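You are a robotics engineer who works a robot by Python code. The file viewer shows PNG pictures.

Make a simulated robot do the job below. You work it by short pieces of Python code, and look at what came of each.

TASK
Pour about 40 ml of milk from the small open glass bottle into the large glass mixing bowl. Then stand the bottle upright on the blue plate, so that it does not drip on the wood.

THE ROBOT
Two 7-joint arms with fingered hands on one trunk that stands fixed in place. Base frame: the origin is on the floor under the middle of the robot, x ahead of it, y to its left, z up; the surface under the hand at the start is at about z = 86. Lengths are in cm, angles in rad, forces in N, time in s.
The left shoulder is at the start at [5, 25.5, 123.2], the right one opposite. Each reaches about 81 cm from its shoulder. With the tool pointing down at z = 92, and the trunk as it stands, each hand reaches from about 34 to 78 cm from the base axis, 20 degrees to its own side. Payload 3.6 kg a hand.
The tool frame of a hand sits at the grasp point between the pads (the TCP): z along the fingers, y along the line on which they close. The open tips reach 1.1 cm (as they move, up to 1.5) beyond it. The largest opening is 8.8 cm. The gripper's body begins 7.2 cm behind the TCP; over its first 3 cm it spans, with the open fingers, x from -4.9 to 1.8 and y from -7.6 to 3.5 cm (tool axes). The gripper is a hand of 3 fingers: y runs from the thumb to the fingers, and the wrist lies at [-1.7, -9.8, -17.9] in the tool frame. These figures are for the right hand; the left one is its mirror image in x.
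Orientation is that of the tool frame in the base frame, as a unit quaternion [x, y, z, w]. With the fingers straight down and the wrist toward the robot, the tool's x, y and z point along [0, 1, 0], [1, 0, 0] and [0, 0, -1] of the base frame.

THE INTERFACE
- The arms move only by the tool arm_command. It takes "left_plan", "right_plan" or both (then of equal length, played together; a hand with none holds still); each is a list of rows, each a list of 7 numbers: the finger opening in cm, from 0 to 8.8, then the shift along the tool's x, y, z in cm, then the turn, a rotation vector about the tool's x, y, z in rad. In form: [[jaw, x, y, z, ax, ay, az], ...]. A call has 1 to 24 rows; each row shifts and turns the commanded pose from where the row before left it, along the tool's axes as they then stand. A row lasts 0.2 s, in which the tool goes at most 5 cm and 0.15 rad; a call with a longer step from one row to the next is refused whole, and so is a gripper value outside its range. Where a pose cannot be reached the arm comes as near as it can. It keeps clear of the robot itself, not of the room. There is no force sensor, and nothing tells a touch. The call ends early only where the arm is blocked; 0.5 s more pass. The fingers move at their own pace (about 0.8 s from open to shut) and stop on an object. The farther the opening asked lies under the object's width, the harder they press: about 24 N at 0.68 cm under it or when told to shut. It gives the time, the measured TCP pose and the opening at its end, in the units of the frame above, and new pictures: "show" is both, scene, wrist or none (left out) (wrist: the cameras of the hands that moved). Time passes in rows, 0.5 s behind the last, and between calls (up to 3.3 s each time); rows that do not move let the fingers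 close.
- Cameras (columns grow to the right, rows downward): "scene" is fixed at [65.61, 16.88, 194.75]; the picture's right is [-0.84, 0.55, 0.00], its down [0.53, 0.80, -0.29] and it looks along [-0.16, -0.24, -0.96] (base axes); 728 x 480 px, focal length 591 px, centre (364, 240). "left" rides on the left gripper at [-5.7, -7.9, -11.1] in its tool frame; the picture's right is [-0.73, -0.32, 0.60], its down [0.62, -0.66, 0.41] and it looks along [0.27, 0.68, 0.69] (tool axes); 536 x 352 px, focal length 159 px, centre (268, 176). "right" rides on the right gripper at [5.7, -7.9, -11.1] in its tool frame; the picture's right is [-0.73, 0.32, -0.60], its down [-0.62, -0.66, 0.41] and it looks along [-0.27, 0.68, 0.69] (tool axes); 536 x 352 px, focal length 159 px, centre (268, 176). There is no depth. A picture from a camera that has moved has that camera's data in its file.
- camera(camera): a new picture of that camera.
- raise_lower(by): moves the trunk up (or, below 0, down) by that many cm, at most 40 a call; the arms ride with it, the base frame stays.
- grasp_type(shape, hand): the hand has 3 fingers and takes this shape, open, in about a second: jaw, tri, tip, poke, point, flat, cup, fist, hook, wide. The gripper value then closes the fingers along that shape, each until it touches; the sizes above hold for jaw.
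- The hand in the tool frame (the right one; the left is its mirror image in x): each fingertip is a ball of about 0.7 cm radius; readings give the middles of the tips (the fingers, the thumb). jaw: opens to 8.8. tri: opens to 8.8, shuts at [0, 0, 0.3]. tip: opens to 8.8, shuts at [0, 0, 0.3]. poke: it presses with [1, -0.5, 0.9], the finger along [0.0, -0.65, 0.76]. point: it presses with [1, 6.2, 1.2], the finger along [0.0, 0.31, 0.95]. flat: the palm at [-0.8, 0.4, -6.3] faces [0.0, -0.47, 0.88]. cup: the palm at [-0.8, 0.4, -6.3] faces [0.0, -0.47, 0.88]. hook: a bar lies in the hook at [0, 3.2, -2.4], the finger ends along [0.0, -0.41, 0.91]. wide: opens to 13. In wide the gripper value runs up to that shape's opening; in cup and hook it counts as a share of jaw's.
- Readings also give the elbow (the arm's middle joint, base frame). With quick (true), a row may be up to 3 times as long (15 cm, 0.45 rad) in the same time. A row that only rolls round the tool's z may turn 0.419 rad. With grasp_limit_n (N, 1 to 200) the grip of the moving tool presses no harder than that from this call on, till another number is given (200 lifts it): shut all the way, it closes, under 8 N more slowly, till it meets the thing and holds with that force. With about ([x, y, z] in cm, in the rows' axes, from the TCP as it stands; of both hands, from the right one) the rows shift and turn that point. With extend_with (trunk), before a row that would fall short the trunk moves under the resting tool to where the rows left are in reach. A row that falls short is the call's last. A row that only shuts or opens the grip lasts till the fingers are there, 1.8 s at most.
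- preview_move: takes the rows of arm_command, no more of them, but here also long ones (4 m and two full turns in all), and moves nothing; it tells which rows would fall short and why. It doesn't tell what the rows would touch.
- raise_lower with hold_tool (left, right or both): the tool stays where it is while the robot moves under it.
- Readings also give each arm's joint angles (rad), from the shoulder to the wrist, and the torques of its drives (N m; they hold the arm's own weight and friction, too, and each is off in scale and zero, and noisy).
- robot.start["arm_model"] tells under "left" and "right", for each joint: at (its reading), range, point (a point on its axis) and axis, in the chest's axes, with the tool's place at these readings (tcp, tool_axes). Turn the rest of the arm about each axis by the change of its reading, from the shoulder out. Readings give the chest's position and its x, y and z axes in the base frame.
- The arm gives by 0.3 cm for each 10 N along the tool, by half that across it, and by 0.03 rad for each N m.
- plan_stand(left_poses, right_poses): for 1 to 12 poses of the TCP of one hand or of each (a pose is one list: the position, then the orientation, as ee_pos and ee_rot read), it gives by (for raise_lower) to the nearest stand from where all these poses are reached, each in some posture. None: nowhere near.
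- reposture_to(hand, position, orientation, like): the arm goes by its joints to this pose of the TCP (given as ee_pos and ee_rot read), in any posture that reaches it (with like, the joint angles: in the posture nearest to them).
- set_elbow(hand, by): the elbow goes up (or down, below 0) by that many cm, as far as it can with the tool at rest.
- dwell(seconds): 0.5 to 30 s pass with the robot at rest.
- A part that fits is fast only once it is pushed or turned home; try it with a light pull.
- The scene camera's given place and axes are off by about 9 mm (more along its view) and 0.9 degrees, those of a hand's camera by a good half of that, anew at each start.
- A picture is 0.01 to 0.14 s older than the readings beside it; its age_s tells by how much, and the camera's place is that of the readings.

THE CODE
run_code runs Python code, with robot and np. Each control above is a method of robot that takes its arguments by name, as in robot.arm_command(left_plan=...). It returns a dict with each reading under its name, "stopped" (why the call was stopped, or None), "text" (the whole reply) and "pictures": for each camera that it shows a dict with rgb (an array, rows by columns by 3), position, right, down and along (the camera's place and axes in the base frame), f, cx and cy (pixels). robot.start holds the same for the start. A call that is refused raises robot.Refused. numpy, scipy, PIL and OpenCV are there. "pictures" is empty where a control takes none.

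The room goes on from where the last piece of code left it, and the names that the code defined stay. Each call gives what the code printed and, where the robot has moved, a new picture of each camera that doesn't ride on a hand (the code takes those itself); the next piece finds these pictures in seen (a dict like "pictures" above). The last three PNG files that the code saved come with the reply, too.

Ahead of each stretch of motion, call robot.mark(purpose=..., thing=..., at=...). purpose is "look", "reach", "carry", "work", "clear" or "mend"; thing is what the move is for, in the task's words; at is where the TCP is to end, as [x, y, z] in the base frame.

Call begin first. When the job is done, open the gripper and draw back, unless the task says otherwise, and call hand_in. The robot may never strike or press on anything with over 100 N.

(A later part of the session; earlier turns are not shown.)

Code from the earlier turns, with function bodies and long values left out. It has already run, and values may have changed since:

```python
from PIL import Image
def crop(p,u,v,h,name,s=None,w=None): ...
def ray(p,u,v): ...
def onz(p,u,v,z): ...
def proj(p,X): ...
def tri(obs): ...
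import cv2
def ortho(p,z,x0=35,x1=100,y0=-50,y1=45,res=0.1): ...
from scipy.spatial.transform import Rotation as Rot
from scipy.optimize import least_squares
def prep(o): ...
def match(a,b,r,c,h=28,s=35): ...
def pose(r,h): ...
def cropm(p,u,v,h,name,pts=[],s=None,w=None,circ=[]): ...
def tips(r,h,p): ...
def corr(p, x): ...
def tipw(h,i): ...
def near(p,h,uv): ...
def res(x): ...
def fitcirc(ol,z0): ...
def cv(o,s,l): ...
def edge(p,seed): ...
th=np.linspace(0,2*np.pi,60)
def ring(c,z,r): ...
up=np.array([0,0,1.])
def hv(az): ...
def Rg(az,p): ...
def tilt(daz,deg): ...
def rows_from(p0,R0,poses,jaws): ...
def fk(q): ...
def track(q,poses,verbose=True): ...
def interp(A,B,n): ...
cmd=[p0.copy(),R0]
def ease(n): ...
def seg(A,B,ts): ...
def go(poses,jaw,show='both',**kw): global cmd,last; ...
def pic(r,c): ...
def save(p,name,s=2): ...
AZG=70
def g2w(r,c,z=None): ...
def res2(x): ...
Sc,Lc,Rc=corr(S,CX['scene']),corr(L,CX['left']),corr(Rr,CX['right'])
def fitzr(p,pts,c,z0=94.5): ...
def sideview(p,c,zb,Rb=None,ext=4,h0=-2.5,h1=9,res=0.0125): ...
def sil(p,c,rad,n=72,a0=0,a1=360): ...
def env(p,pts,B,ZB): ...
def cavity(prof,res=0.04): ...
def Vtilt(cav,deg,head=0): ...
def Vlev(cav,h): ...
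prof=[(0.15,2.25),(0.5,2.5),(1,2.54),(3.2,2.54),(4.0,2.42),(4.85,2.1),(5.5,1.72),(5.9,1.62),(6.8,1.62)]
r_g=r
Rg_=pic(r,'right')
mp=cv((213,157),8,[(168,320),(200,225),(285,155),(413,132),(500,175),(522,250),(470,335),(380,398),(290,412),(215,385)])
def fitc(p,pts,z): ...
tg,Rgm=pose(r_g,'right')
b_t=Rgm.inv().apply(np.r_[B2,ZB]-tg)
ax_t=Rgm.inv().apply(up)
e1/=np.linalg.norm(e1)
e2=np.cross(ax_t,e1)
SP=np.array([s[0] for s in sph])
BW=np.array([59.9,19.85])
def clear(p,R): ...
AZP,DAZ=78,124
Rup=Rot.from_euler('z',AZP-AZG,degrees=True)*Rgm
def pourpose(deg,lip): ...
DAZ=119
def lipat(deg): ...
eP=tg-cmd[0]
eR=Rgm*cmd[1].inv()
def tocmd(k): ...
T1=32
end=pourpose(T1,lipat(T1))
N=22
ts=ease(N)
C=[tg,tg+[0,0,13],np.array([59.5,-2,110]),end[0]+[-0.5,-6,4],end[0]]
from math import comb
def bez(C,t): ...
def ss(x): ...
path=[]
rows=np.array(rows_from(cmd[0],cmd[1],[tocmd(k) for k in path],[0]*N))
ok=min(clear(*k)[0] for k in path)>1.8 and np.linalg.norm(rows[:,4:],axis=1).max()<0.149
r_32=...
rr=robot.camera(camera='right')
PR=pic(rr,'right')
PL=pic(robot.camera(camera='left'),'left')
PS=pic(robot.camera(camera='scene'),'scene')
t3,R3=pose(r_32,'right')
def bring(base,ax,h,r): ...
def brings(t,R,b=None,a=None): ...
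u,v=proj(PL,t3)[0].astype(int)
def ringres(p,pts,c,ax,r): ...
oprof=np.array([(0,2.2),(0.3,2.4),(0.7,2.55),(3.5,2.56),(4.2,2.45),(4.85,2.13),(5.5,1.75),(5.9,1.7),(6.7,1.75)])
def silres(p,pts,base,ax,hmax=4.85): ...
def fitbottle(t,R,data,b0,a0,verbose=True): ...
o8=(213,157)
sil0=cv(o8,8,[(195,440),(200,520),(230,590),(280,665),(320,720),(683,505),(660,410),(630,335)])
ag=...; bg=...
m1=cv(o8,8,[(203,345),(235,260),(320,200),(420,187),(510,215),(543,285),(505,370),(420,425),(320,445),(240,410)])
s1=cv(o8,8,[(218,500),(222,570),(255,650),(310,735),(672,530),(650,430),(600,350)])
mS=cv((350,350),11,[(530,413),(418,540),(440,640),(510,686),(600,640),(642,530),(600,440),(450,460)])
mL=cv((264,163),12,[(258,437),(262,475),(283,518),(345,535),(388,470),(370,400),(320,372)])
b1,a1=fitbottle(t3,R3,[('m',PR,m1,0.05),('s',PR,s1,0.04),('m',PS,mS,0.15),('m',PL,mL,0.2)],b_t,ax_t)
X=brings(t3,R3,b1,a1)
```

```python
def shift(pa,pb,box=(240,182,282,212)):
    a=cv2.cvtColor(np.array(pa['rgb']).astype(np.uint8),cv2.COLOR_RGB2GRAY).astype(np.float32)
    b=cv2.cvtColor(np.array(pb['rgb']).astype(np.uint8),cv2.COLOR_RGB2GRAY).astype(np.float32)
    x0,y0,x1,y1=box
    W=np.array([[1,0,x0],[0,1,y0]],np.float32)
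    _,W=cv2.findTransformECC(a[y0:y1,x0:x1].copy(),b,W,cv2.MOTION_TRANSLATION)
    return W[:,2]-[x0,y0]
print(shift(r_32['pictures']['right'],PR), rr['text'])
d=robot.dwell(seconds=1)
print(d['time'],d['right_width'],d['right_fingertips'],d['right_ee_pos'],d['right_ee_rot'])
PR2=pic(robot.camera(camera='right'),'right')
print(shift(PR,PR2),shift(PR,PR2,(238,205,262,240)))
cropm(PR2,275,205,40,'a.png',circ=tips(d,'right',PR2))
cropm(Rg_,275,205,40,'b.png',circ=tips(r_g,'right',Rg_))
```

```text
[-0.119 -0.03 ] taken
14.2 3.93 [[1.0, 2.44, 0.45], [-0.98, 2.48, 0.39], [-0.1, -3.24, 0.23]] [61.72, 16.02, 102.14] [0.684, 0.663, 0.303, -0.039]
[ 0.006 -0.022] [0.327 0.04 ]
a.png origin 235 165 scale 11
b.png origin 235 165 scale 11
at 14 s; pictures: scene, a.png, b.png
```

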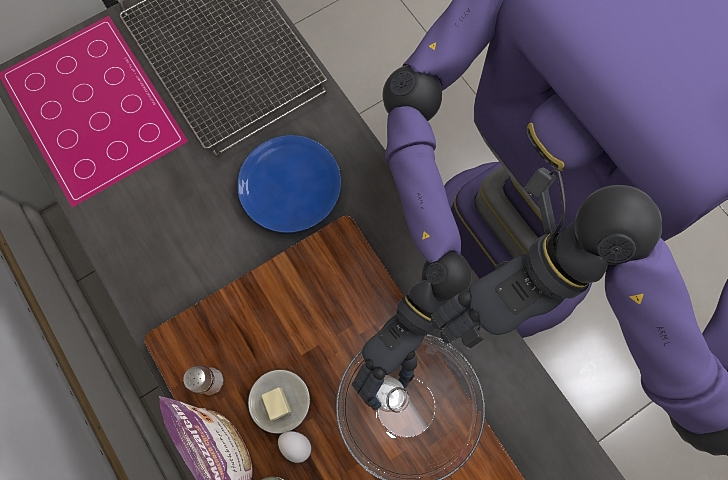

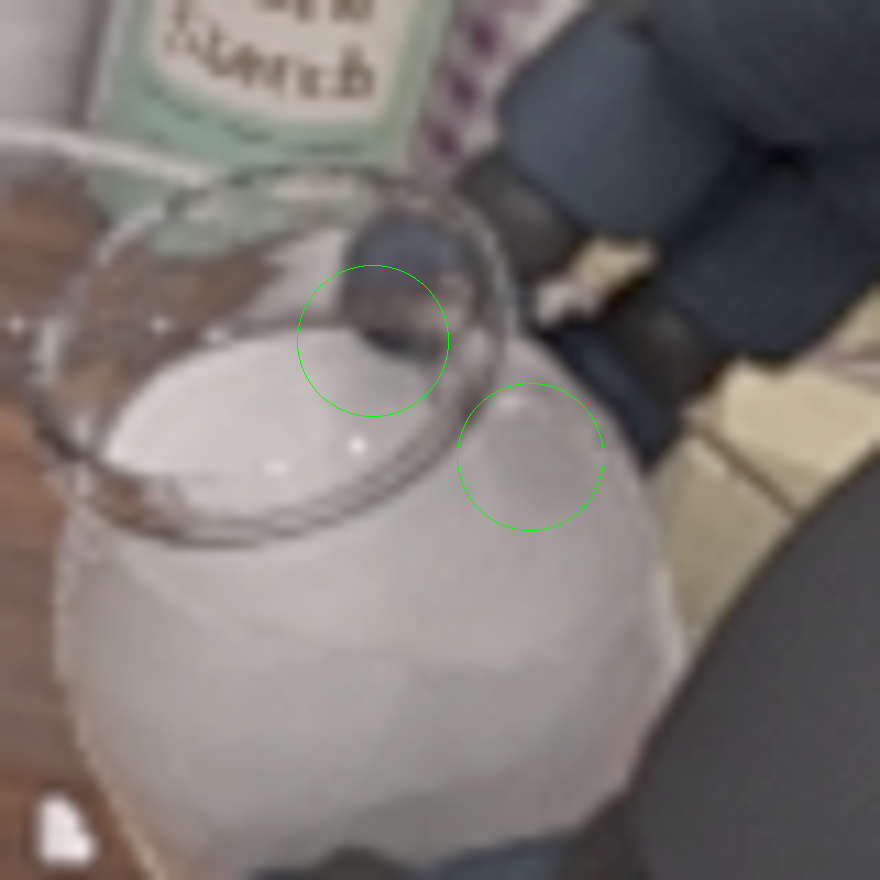

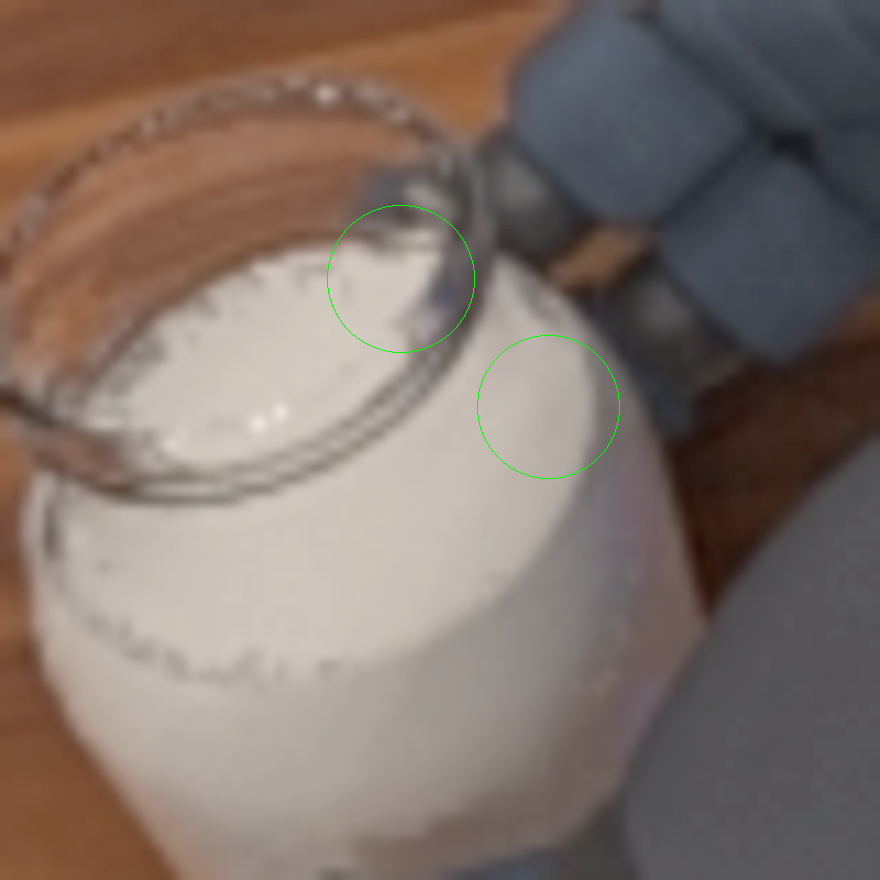

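```python
def setbottle(b,a):
    global SP
    e1_=np.cross(a,[0,1,0]);e1_/=np.linalg.norm(e1_);e2_=np.cross(a,e1_)
    SP[-12:]=[b+2.6*(np.cos(t)*e1_+np.sin(t)*e2_) for t in np.linspace(0,2*np.pi,12,endpoint=False)]
setbottle(b1,a1)
t3,R3=pose(d,'right')
ax=R3.apply(a1);deg0=np.degrees(np.arccos(ax[2]));DAZ=np.degrees(np.arctan2(ax[1],ax[0]))
Rup=tilt(DAZ,-deg0)*R3
lip_t=b1+Rup.inv().apply(up*6.75+hv(DAZ)*1.7)
lip0=t3+R3.apply(lip_t);print(deg0,DAZ,lip0)
eP=t3-cmd[0]; eR=R3*cmd[1].inv()
def lipat(deg):
    f=np.clip((deg-deg0)/(68-deg0),0,1.2); return lip0+f*(np.r_[BW-hv(DAZ)[:2]*1.0,102.2]-lip0)
degs=deg0+np.cumsum([1.5,3.5,4.5,4,3,2.5,2.2,2,2,1.8,1.6,1.3,0.8,0.3]);degs=deg0+(degs-deg0)*(60-deg0)/(degs[-1]-deg0)
path=[pourpose(x,lipat(x)) for x in degs]
print([clear(*k)[0] for k in path],clear(*pourpose(72,lipat(72))))
robot.mark(purpose='work',thing='pour milk into the large glass mixing bowl',at=path[-1][0].tolist())
r=go([tocmd(k) for k in path],0)
r_60=r;print(r['right_fingertips'])
p=pic(r,'right');save(p,'a.png');cropm(p,268,212,55,'b.png')
cropm(pic(r,'scene'),405,400,50,'c.png')
```

```text
29.095493421044416 118.64299740350494 [ 60.466  19.117 104.077]
[np.float64(3.5), np.float64(3.3), np.float64(3.2), np.float64(3.2), np.float64(3.2), np.float64(3.3), np.float64(3.3), np.float64(3.3), np.float64(3.3), np.float64(3.4), np.float64(3.4), np.float64(3.4), np.float64(3.4), np.float64(3.4)] (np.float64(2.6), 17, np.float64(10.2))
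t 17.0 stopped None pos [ 61.94  15.47 102.7 ] err [-0.32  0.16 -0.  ] roterr [-0.07  0.11  0.21] w 3.93 q [1.396, -0.239, -1.625, 1.058, 0.063, -1.18, 1.557]
[[1.0, 2.44, 0.45], [-0.98, 2.48, 0.39], [-0.1, -3.24, 0.23]]
b.png origin 213 157 scale 8
c.png origin 355 350 scale 9
at 18 s; pictures: scene, a.png, b.png, c.png
```

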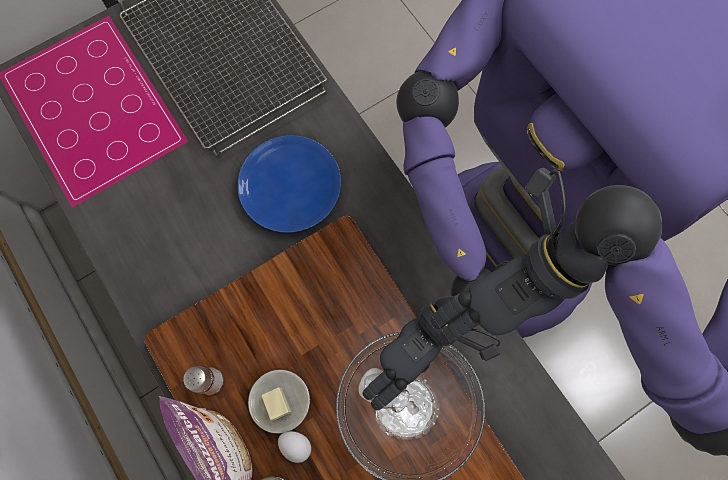

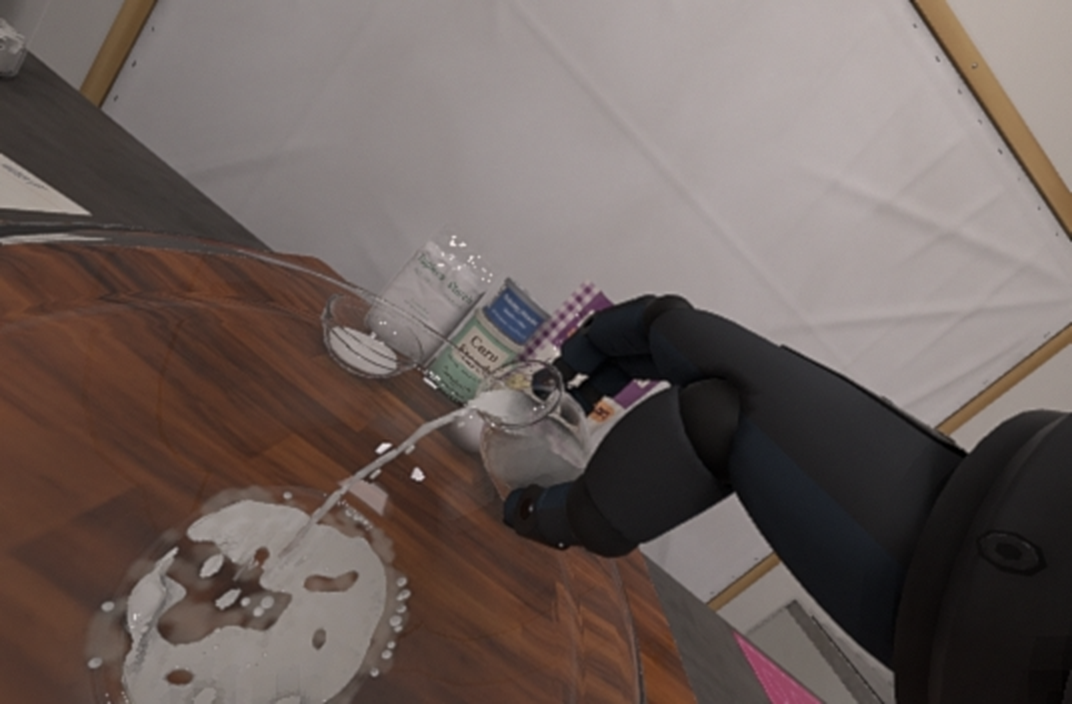

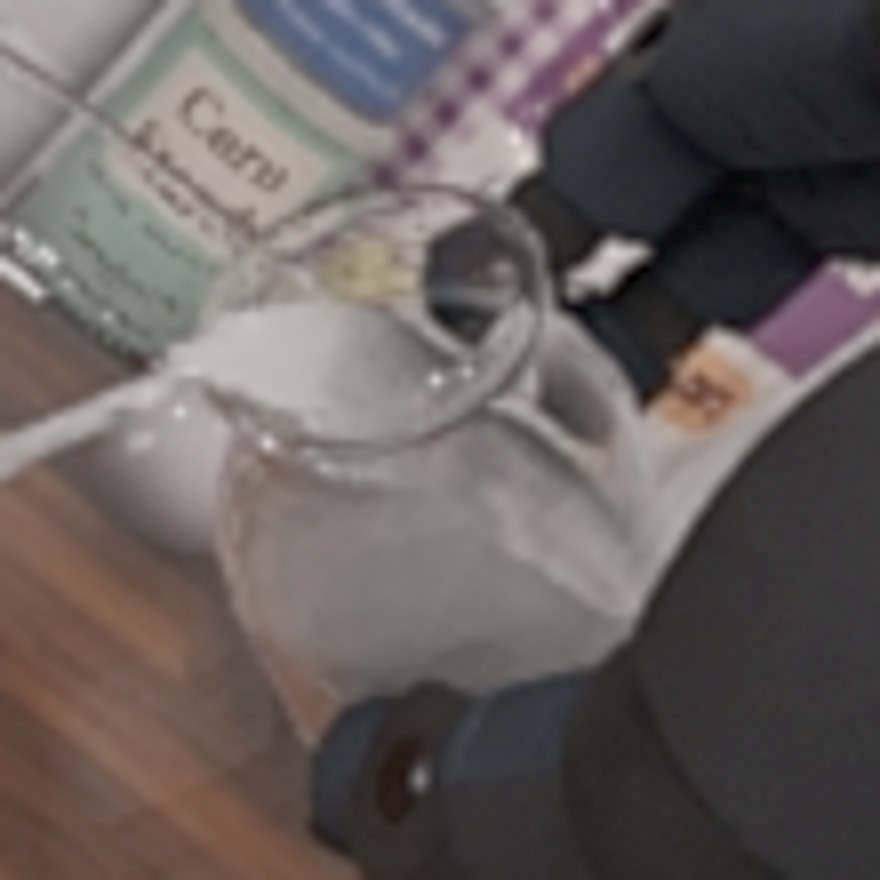

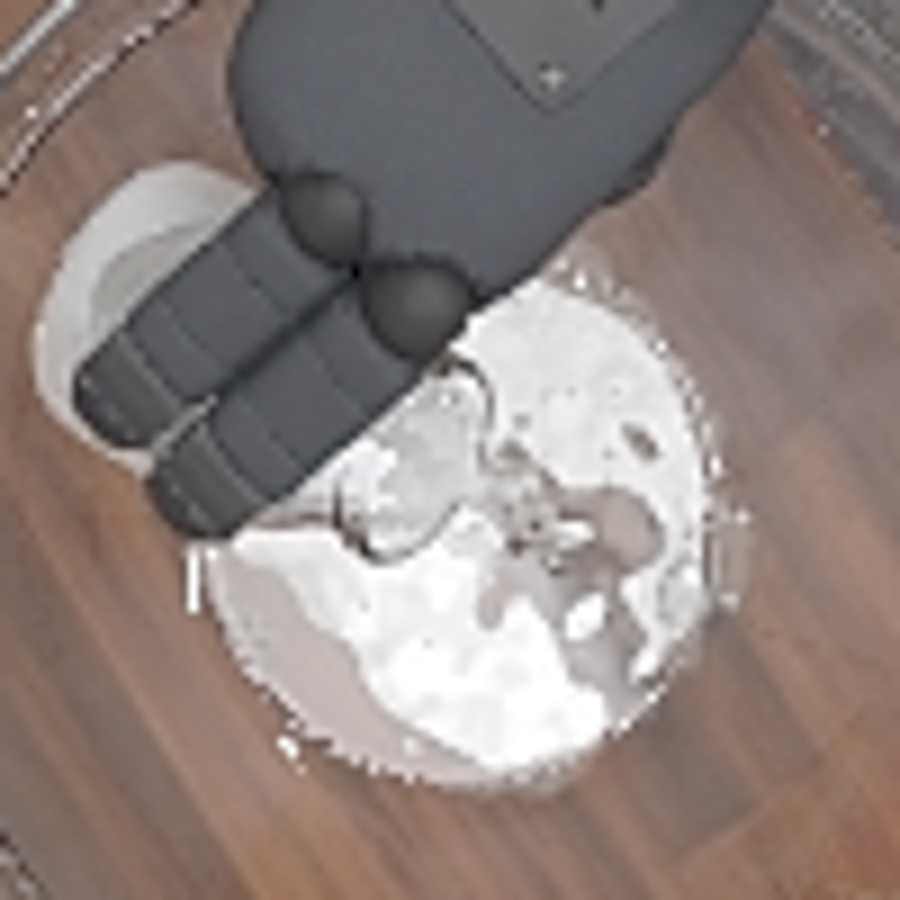

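```python
d=robot.dwell(seconds=1.5)
print(d['time'],d['right_width'])
PR=pic(robot.camera(camera='right'),'right');PS=pic(robot.camera(camera='scene'),'scene');PL=pic(robot.camera(camera='left'),'left')
t4,R4=pose(d,'right');print('tilt',np.degrees(np.arccos(R4.apply(a1)[2])), shift(PR2,PR,(262,178,284,200)))
save(PR,'a.png');cropm(PR,268,212,45,'b.png');cropm(PS,405,400,50,'c.png')
P60=(PR,PS,PL,t4,R4)
```

```text
23.0 3.93
tilt 59.99173182666659 [0.031 1.281]
b.png origin 223 167 scale 10
c.png origin 355 350 scale 9
at 24 s; pictures: scene, a.png, b.png, c.png
```

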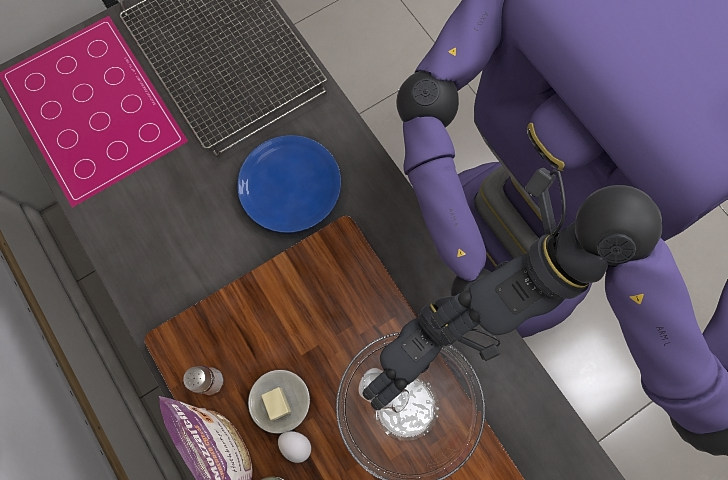

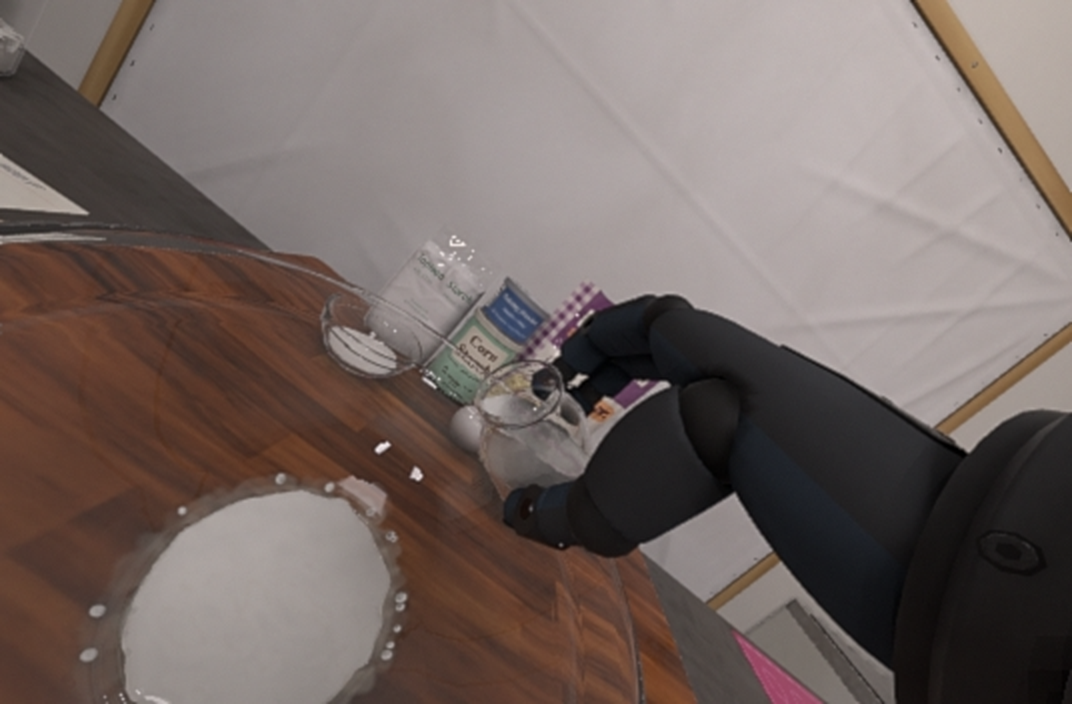

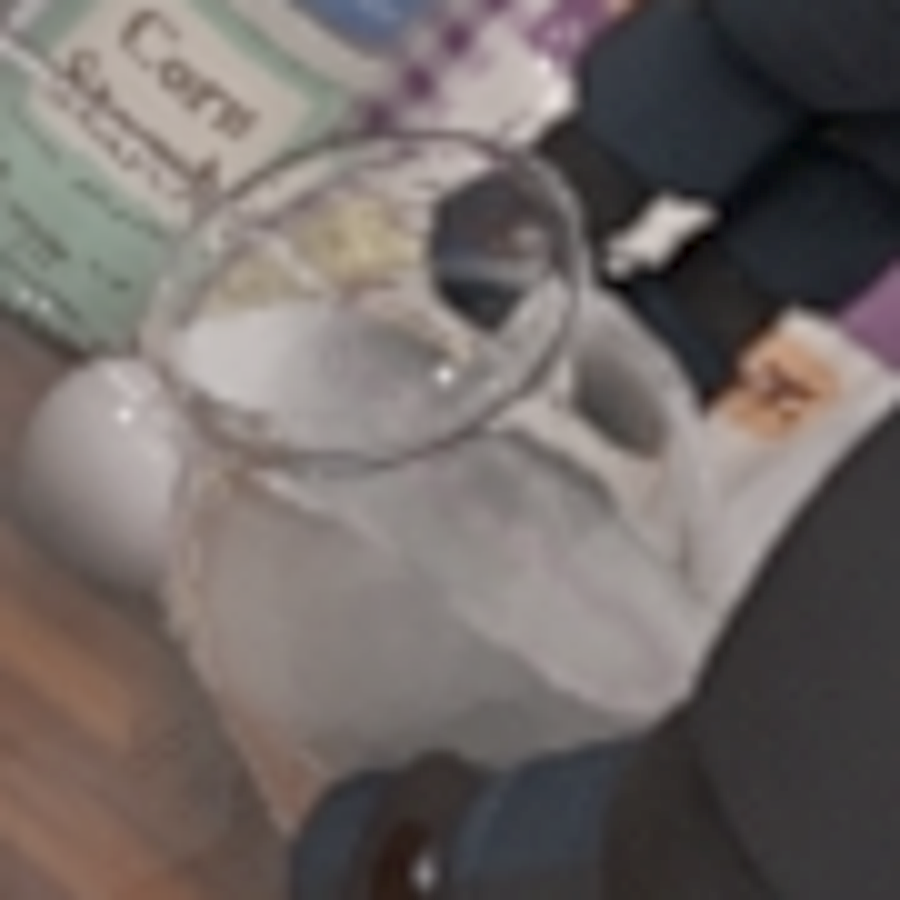

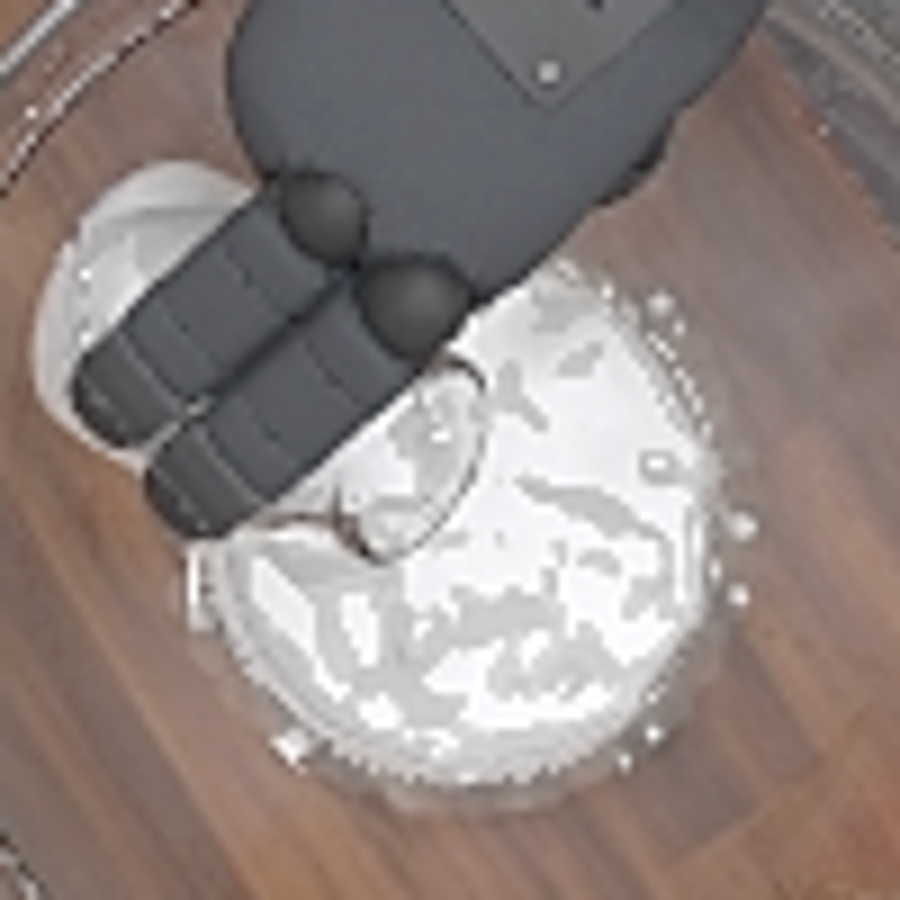

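```python
o10=(223,167)
m4=cv(o10,10,[(150,335),(190,225),(300,148),(420,132),(530,165),(580,255),(545,350),(430,435),(300,450),(190,405)])
s4=cv(o10,10,[(170,520),(168,600),(215,705),(285,828),(705,410),(660,340)])
b4,a4=fitbottle(t4,R4,[('m',PR,m4,0.05),('s',PR,s4[:4],0.05)],b1,a1)
def waterline(t,R,b,a,prof,zlev):
    base=t+R.apply(b);ax=R.apply(a);prof=np.array(prof);out=[]
    dd=np.array([0,0,-1.])+ax*ax[2];dd/=np.linalg.norm(dd);ee=np.cross(ax,dd)
    for h in np.arange(prof[0,0],prof[-1,0],0.12):
        r=np.interp(h,*prof.T);c=(zlev-(base+ax*h)[2])/(dd[2]*r)
        if abs(c)<=1:
            s=np.sqrt(1-c*c);out+=[base+ax*h+r*(c*dd+s*ee),base+ax*h+r*(c*dd-s*ee)]
    return np.array(out)
def lipz(t,R,b,a,r=1.62,h=6.8):
    base=t+R.apply(b);ax=R.apply(a);return base[2]+ax[2]*h-r*np.sqrt(1-ax[2]**2)
zl=lipz(t4,R4,b4,a4);print('lip z',zl,'cam z',PR['position'][2])
def enh(p,lo_=70,hi_=190):
    q=dict(p);q['rgb']=np.clip((np.array(p['rgb']).astype(float)-lo_)*255/(hi_-lo_),0,255);return q
acc=np.mean([np.array(robot.camera(camera='right')['pictures']['right']['rgb']).astype(float) for _ in range(4)],0)
PRa=dict(PR);PRa['rgb']=acc
cropm(enh(PRa,50,190),268,212,40,'a.png',s=12)
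cropm(enh(PRa,50,190),268,212,40,'b.png',s=12,pts=proj(PR,waterline(t4,R4,b4,a4,prof,zl)))
u,v=proj(PL,t4)[0].astype(int)
cropm(PL,u,v+10,40,'c.png')
```

```text
b [-2.268  0.044  2.815] a [ 0.77   0.032 -0.637] mid [-0.266  0.127  1.158] turn 4.8 tilt 58.2 az 121.0 cost 3.0 sd [0.047 0.135 0.202 0.011 0.019]
lip z 102.6700923481111 cam z 107.71535595796914
a.png origin 228 172 scale 12
b.png origin 228 172 scale 12
c.png origin 260 165 scale 11
at 24 s; pictures: a.png, b.png, c.png
```

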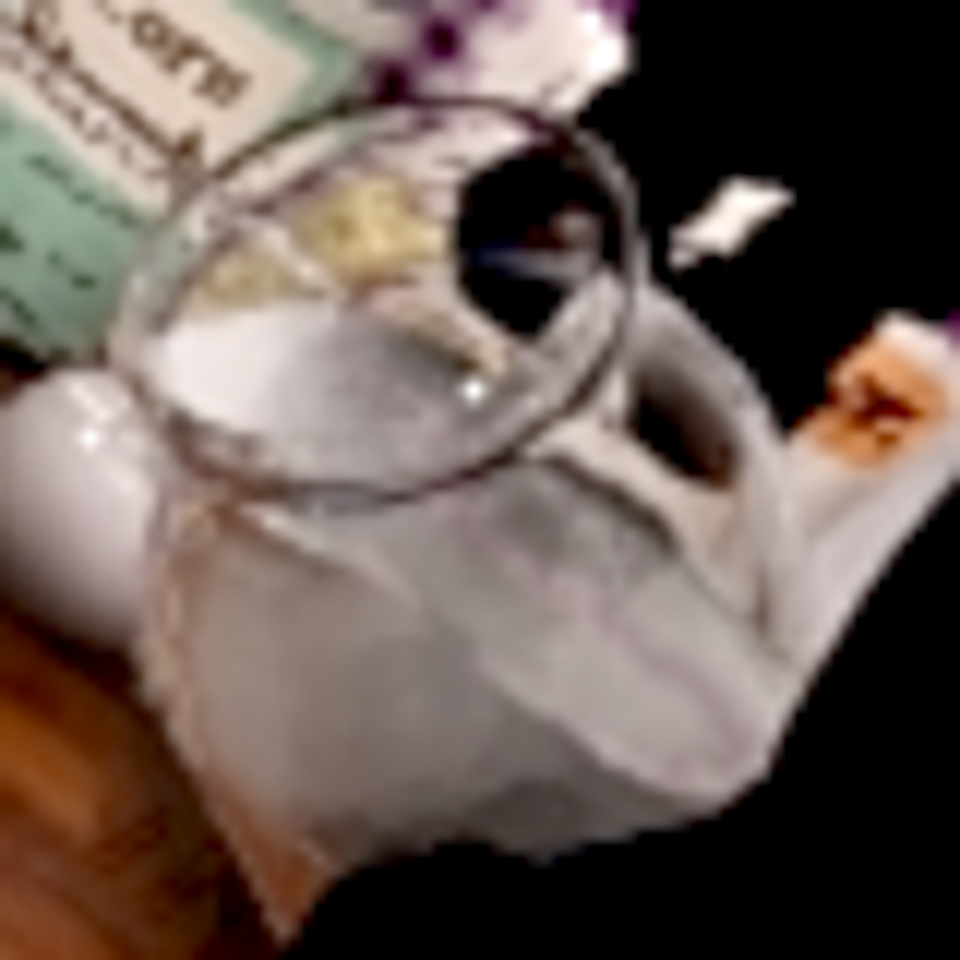

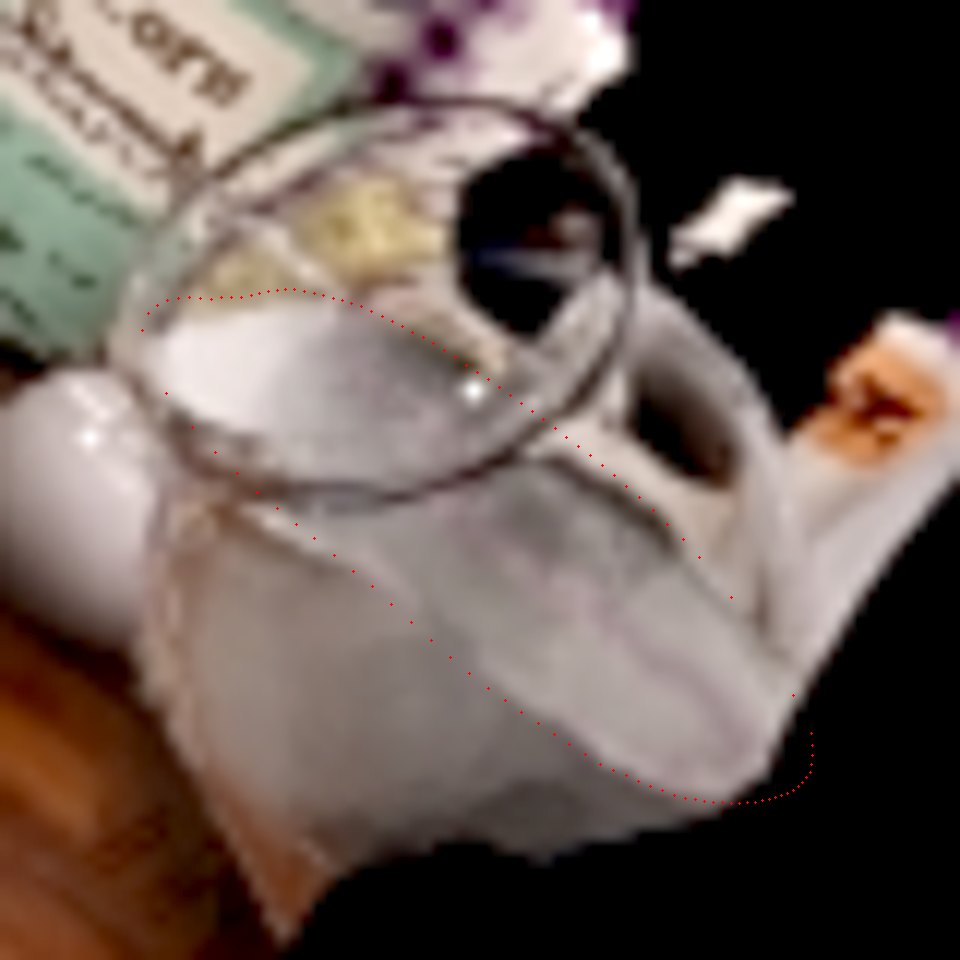

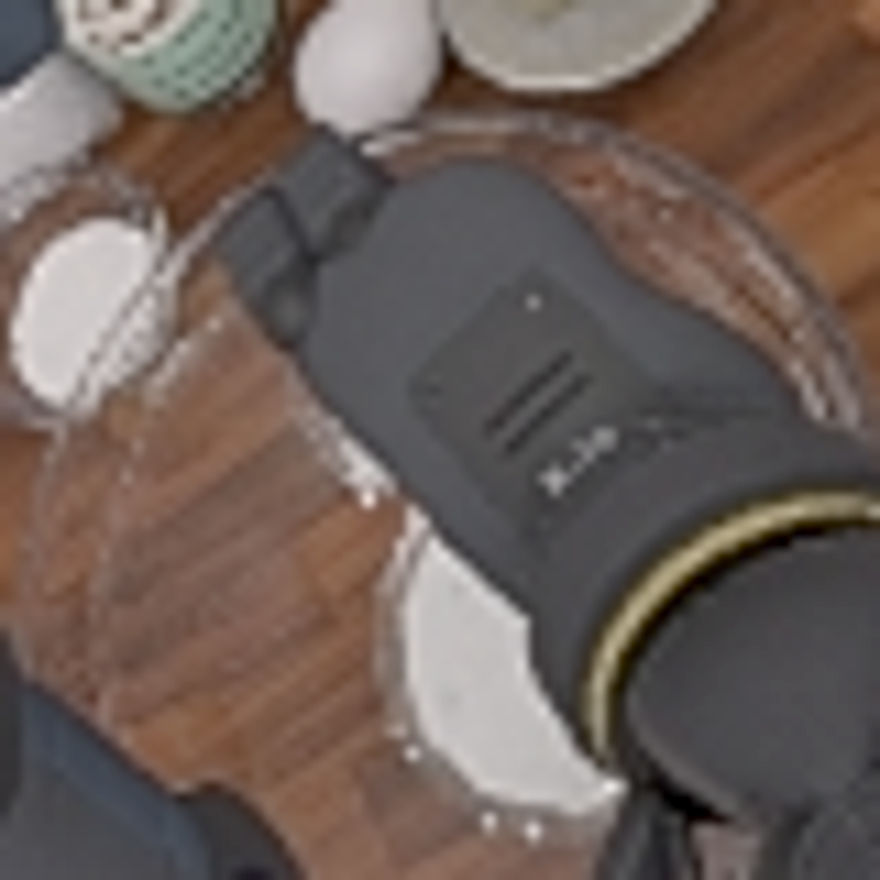

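```python
o12=(228,172)
edge_=cv(o12,12,[(250,510),(300,540),(370,580),(420,620),(480,670),(540,720),(600,760),(680,795),(170,335),(230,318),(300,303),(380,325),(450,365),(550,452),(610,485),(670,540),(720,590)])
def mk(rin,hb=0.4,rn=1.58):
    return [(hb,rin-0.3),(hb+0.15,rin-0.1),(hb+0.4,rin),(3.6,rin),(4.2,rin-0.35*(rin-2.1)),(4.85,2.1),(5.5,rn+0.12),(5.9,rn),(6.8,rn)]
for b_,a_ in [(b1,a1),(b4,a4)]:
    base=t4+R4.apply(b_);ax=R4.apply(a_);zl=lipz(t4,R4,b_,a_,1.58)
    def rr_(x):
        pf=np.array(mk(x[1],rn=x[2]));o=[]
        for u,v in edge_:
            X=onz(PR,u,v,zl+x[0])-base;h=X@ax;o.append(np.linalg.norm(X-h*ax)-np.interp(h,*pf.T))
        return np.array(o)
    s=least_squares(rr_,[0,2.4,1.55]);print(s.x,s.fun.round(2))
    print([round((onz(PR,u,v,zl+s.x[0])-base)@ax,1) for u,v in edge_])
for rin,hb,rn in [(2.5,0.2,1.62),(2.4,0.3,1.58),(2.33,0.4,1.55),(2.25,0.5,1.5)]:
    c=cavity(mk(rin,hb,rn));V=Vlev(c,4.85)
    print(rin,'V0',round(V,1),[(dg,round(V-Vtilt(c,dg,0.0),1)) for dg in (58,60,66,68,70,72,74)])
# puddle
def blob(p,seed,thr):
    a=np.array(p['rgb']).astype(np.float32)[...,2]
    a=cv2.resize(a,None,fx=4,fy=4,interpolation=cv2.INTER_CUBIC)
    m=(a>thr).astype(np.uint8);m=cv2.morphologyEx(m,cv2.MORPH_OPEN,np.ones((15,15)))
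    n,lab=cv2.connectedComponents(m);m=(lab==lab[seed[1]*4,seed[0]*4]).astype(np.uint8)
    c=max(cv2.findContours(m,cv2.RETR_EXTERNAL,cv2.CHAIN_APPROX_NONE)[0],key=len)[:,0]
    return (c[::12]+0.5)/4
pe=[q for q in blob(PR,(130,300),100) if q[1]<349]
def fitc2(p,pts,z):
    s=least_squares(lambda x:[np.hypot(*(onz(p,u,v,z)[:2]-x[:2]))-x[2] for u,v in pts],[60,20,5]);return s.x,s.fun.std().round(3)
print('puddle',fitc2(PR,pe,90.3))
p32=pic(r_32,'right')
cropm(enh(p32,20,150),205,300,55,'a.png');cropm(enh(PRa,20,170),125,295,57,'b.png',w=85,pts=pe)
```

```text
[-0.063  2.227  1.658] [ 0.23  0.13 -0.09 -0.17 -0.2  -0.04  0.06  0.11 -0.08 -0.1  -0.03  0.13  0.13 -0.26 -0.01 -0.08 -0.02]
[np.float64(6.4), np.float64(6.1), np.float64(5.6), np.float64(5.2), np.float64(4.8), np.float64(4.4), np.float64(3.9), np.float64(3.2), np.float64(6.6), np.float64(5.9), np.float64(5.0), np.float64(4.0), np.float64(3.2), np.float64(2.3), np.float64(1.5), np.float64(1.0), np.float64(0.6)]
[-0.042  2.341  1.589] [ 0.23  0.14 -0.06 -0.15 -0.17 -0.02  0.08  0.17 -0.09 -0.15 -0.15 -0.02  0.   -0.33 -0.03 -0.03  0.19]
[np.float64(6.4), np.float64(6.0), np.float64(5.5), np.float64(5.2), np.float64(4.8), np.float64(4.4), np.float64(3.9), np.float64(3.2), np.float64(6.5), np.float64(5.8), np.float64(4.8), np.float64(3.8), np.float64(3.0), np.float64(2.2), np.float64(1.4), np.float64(0.9), np.float64(0.5)]
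2.5 V0 87.4 [(58, np.float64(18.6)), (60, np.float64(22.6)), (66, np.float64(34.9)), (68, np.float64(39.0)), (70, np.float64(43.1)), (72, np.float64(47.0)), (74, np.float64(50.9))]
2.4 V0 79.4 [(58, np.float64(16.0)), (60, np.float64(19.6)), (66, np.float64(31.0)), (68, np.float64(34.8)), (70, np.float64(38.6)), (72, np.float64(42.3)), (74, np.float64(45.9))]
2.33 V0 73.5 [(58, np.float64(14.2)), (60, np.float64(17.5)), (66, np.float64(28.3)), (68, np.float64(31.9)), (70, np.float64(35.4)), (72, np.float64(38.9)), (74, np.float64(42.3))]
2.25 V0 67.5 [(58, np.float64(12.2)), (60, np.float64(15.2)), (66, np.float64(25.1)), (68, np.float64(28.5)), (70, np.float64(31.8)), (72, np.float64(35.0)), (74, np.float64(38.2))]
puddle (array([60.318, 19.749,  4.782]), np.float64(0.093))
a.png origin 150 245 scale 8
b.png origin 40 238 scale 5
at 24 s; pictures: a.png, b.png
```

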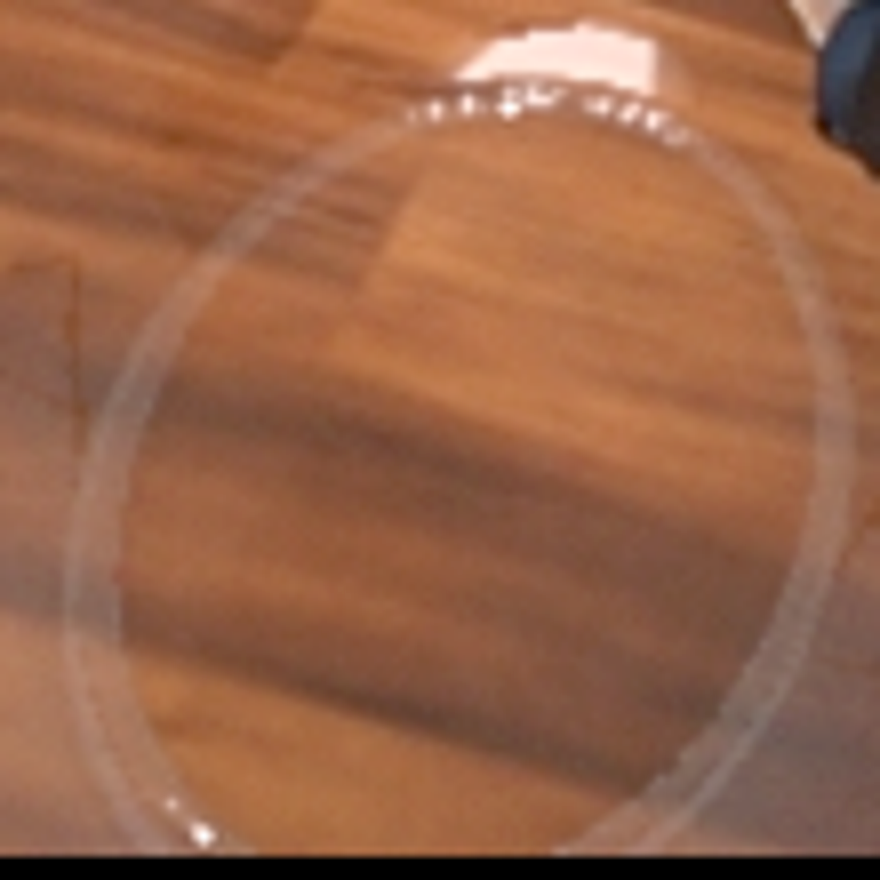

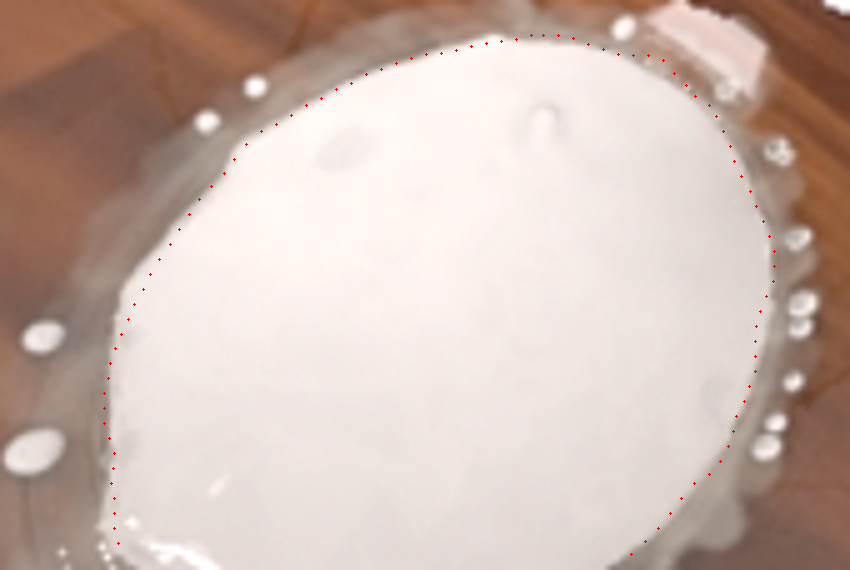

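```python
degs=60+11.5*ease(10)
path=[pourpose(x,lipat(x)) for x in degs]
print([clear(*k)[0] for k in path])
robot.mark(purpose='work',thing='pour milk into the large glass mixing bowl',at=path[-1][0].tolist())
r=go([tocmd(k) for k in path],0)
r_71=r
d=robot.dwell(seconds=2)
PR=pic(robot.camera(camera='right'),'right');PS=pic(robot.camera(camera='scene'),'scene');PL=pic(robot.camera(camera='left'),'left')
t5,R5=pose(d,'right');print('tilt',np.degrees(np.arccos(R5.apply(a1)[2])),d['right_width'])
zl=lipz(t5,R5,b1,a1,1.58)
save(PR,'a.png');cropm(enh(PR,30,190),268,212,45,'b.png',pts=proj(PR,np.vstack([waterline(t5,R5,b1,a1,mk(2.38),zl),brings(t5,R5,b1,a1)[:60]])));cropm(PS,405,400,50,'c.png')
P71=(PR,PS,PL,t5,R5)
```

```text
[np.float64(3.4), np.float64(3.4), np.float64(3.4), np.float64(3.4), np.float64(3.5), np.float64(3.4), np.float64(3.1), np.float64(2.9), np.float64(2.8), np.float64(2.7)]
t 26.2 stopped None pos [ 61.95  15.56 103.01] err [-0.25  0.22  0.1 ] roterr [ 0.04  0.19 -0.05] w 3.93 q [1.374, -0.288, -1.639, 1.009, -0.037, -1.236, 1.429]
tilt 71.39578119030917 3.93
b.png origin 223 167 scale 10
c.png origin 355 350 scale 9
at 31 s; pictures: scene, a.png, b.png, c.png
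```

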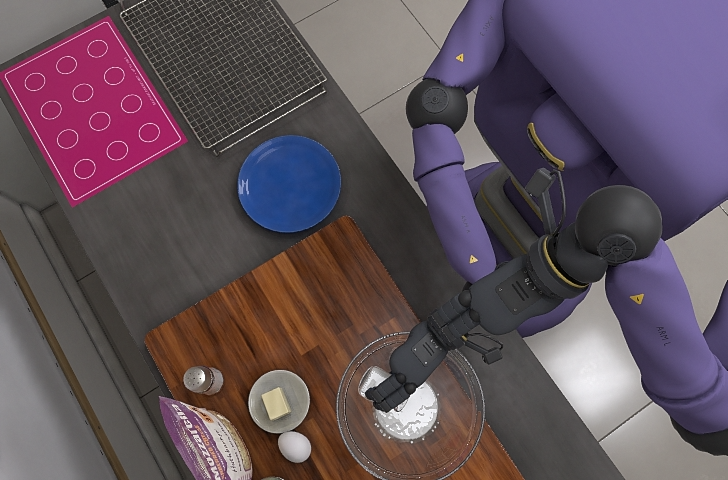

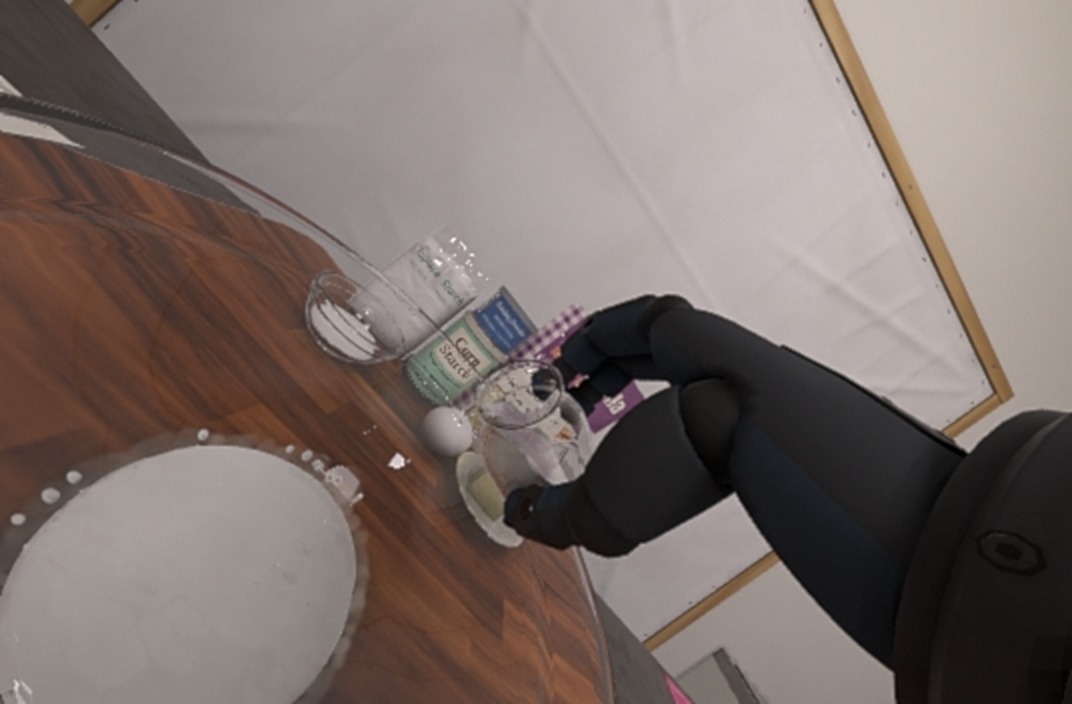

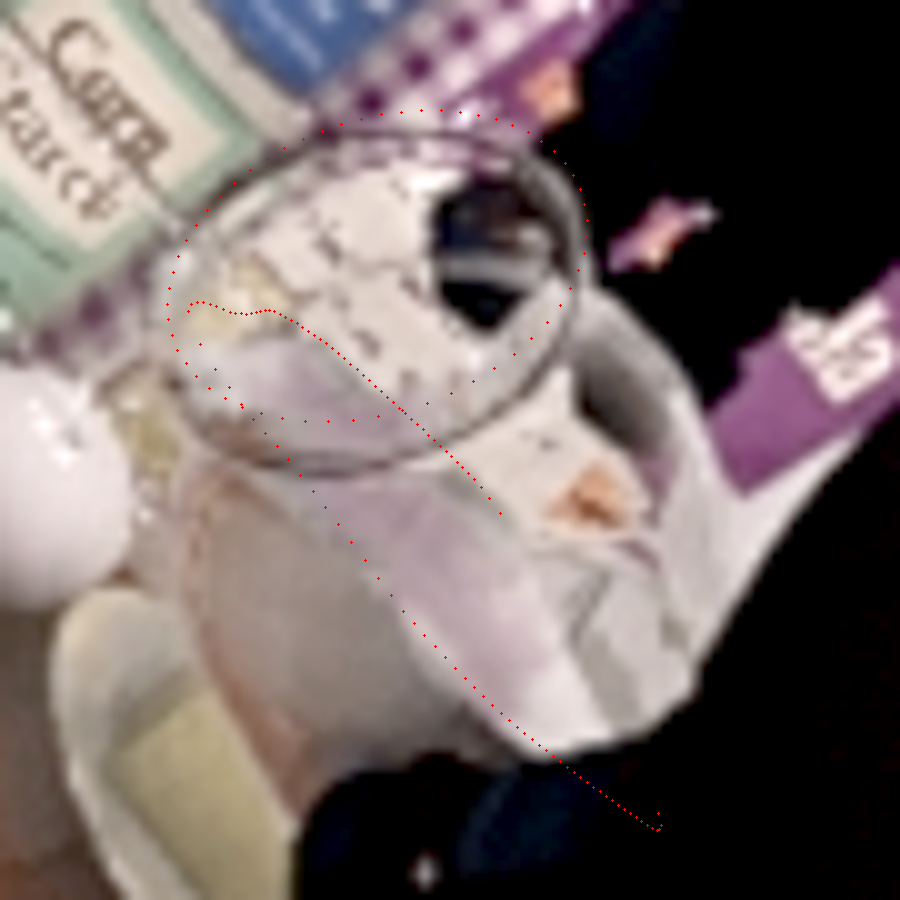

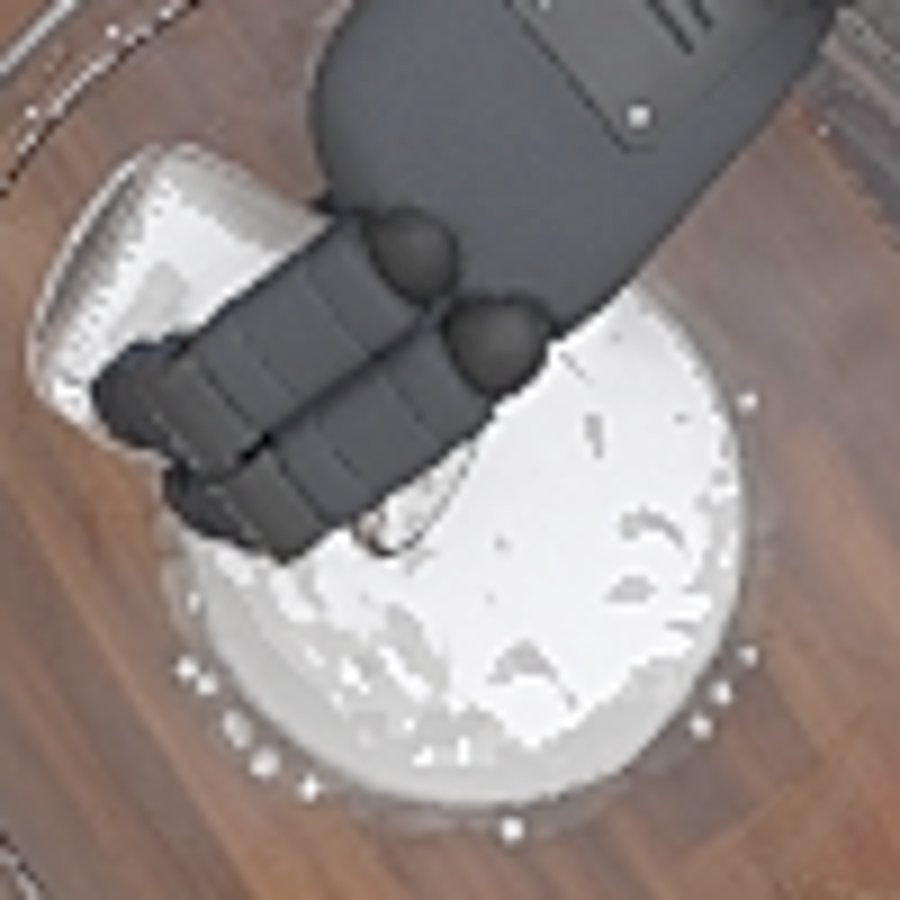

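```python
def camM(p): return Rot.from_matrix(np.stack([p['right'],p['down'],p['along']],1))
Rtc=Rgm.inv()*camM(Rg_); ptc=Rgm.inv().apply(Rg_['position']-tg)
def toolof(p):
    R=camM(p)*Rtc.inv(); return p['position']-R.apply(ptc),R
for nm,p,(t,R) in [('32',PR2,(t3,R3)),('60',P60[0],(t4,R4)),('71',PR,(t5,R5))]:
    a_,b_=toolof(p);print(nm,a_-t,np.degrees((b_*R.inv()).as_rotvec()))
tt,RR=toolof(PR2)
b2,a2=fitbottle(tt,RR,[('m',PR2,m1,0.05),('s',PR2,s1,0.04)],b1,a1)
for nm,p in [('60',P60[0]),('71',PR)]:
    t,R=toolof(p);print(nm,'tilt',np.degrees(np.arccos(R.apply(a2)[2])))
t,R=toolof(PR);zl=lipz(t,R,b2,a2,1.58)
acc=np.mean([np.array(robot.camera(camera='right')['pictures']['right']['rgb']).astype(float) for _ in range(4)],0)
PRa=dict(PR);PRa['rgb']=acc
cropm(enh(PRa,40,200),268,212,40,'a.png',s=12,pts=proj(PR,np.vstack([waterline(t,R,b2,a2,mk(2.38),zl),brings(t,R,b2,a2)[:60]])))
pe=[q for q in blob(PR,(90,290),100) if q[1]<349 and q[0]>3]
for z in (90.1,90.4,90.7): print('puddle',z,fitc2(PR,pe,z))
pS=cv((355,350),9,[(632,290),(700,360),(738,450),(742,550),(715,650),(650,740),(560,792),(470,803),(370,780),(280,725),(220,650),(198,580)])
print('scene',fitc2(PS,pS,90.4))
print('scene base ring',fitc2(Sc,cv((330,325),6,[(455,313),(630,490),(460,671),(285,490),(575,625),(345,352)]),90.0))
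Image.fromarray(np.hstack([ortho(p,89.7,45,75,5,35,0.04) for p in (PS,PR)])).save('b.png')
Image.fromarray(np.hstack([ortho(p,89.7,45,75,5,35,0.04) for p in (Sc,p32)])).save('c.png')
```

```text
32 [0.224 0.009 0.107] [-0.106  0.002 -0.09 ]
60 [0.135 0.166 0.03 ] [ 0.098  0.113 -0.021]
71 [-0.009  0.077 -0.064] [0.157 0.023 0.01 ]
b [-2.525 -0.274  2.409] a [ 0.795  0.04  -0.605] mid [-0.458 -0.168  0.836] turn 3.1 tilt 28.9 az 118.0 cost 4.7 sd [0.034 0.071 0.075 0.009 0.009]
60 tilt 59.51513659789056
71 tilt 70.91089653333599
a.png origin 228 172 scale 12
puddle 90.1 (array([61.075, 19.866,  5.645]), np.float64(0.502))
puddle 90.4 (array([60.826, 19.897,  5.536]), np.float64(0.493))
puddle 90.7 (array([60.576, 19.928,  5.427]), np.float64(0.483))
scene (array([59.907, 19.974,  5.241]), np.float64(0.038))
scene base ring (array([59.955, 19.878,  4.903]), np.float64(0.013))
at 31 s; pictures: a.png, b.png, c.png
```

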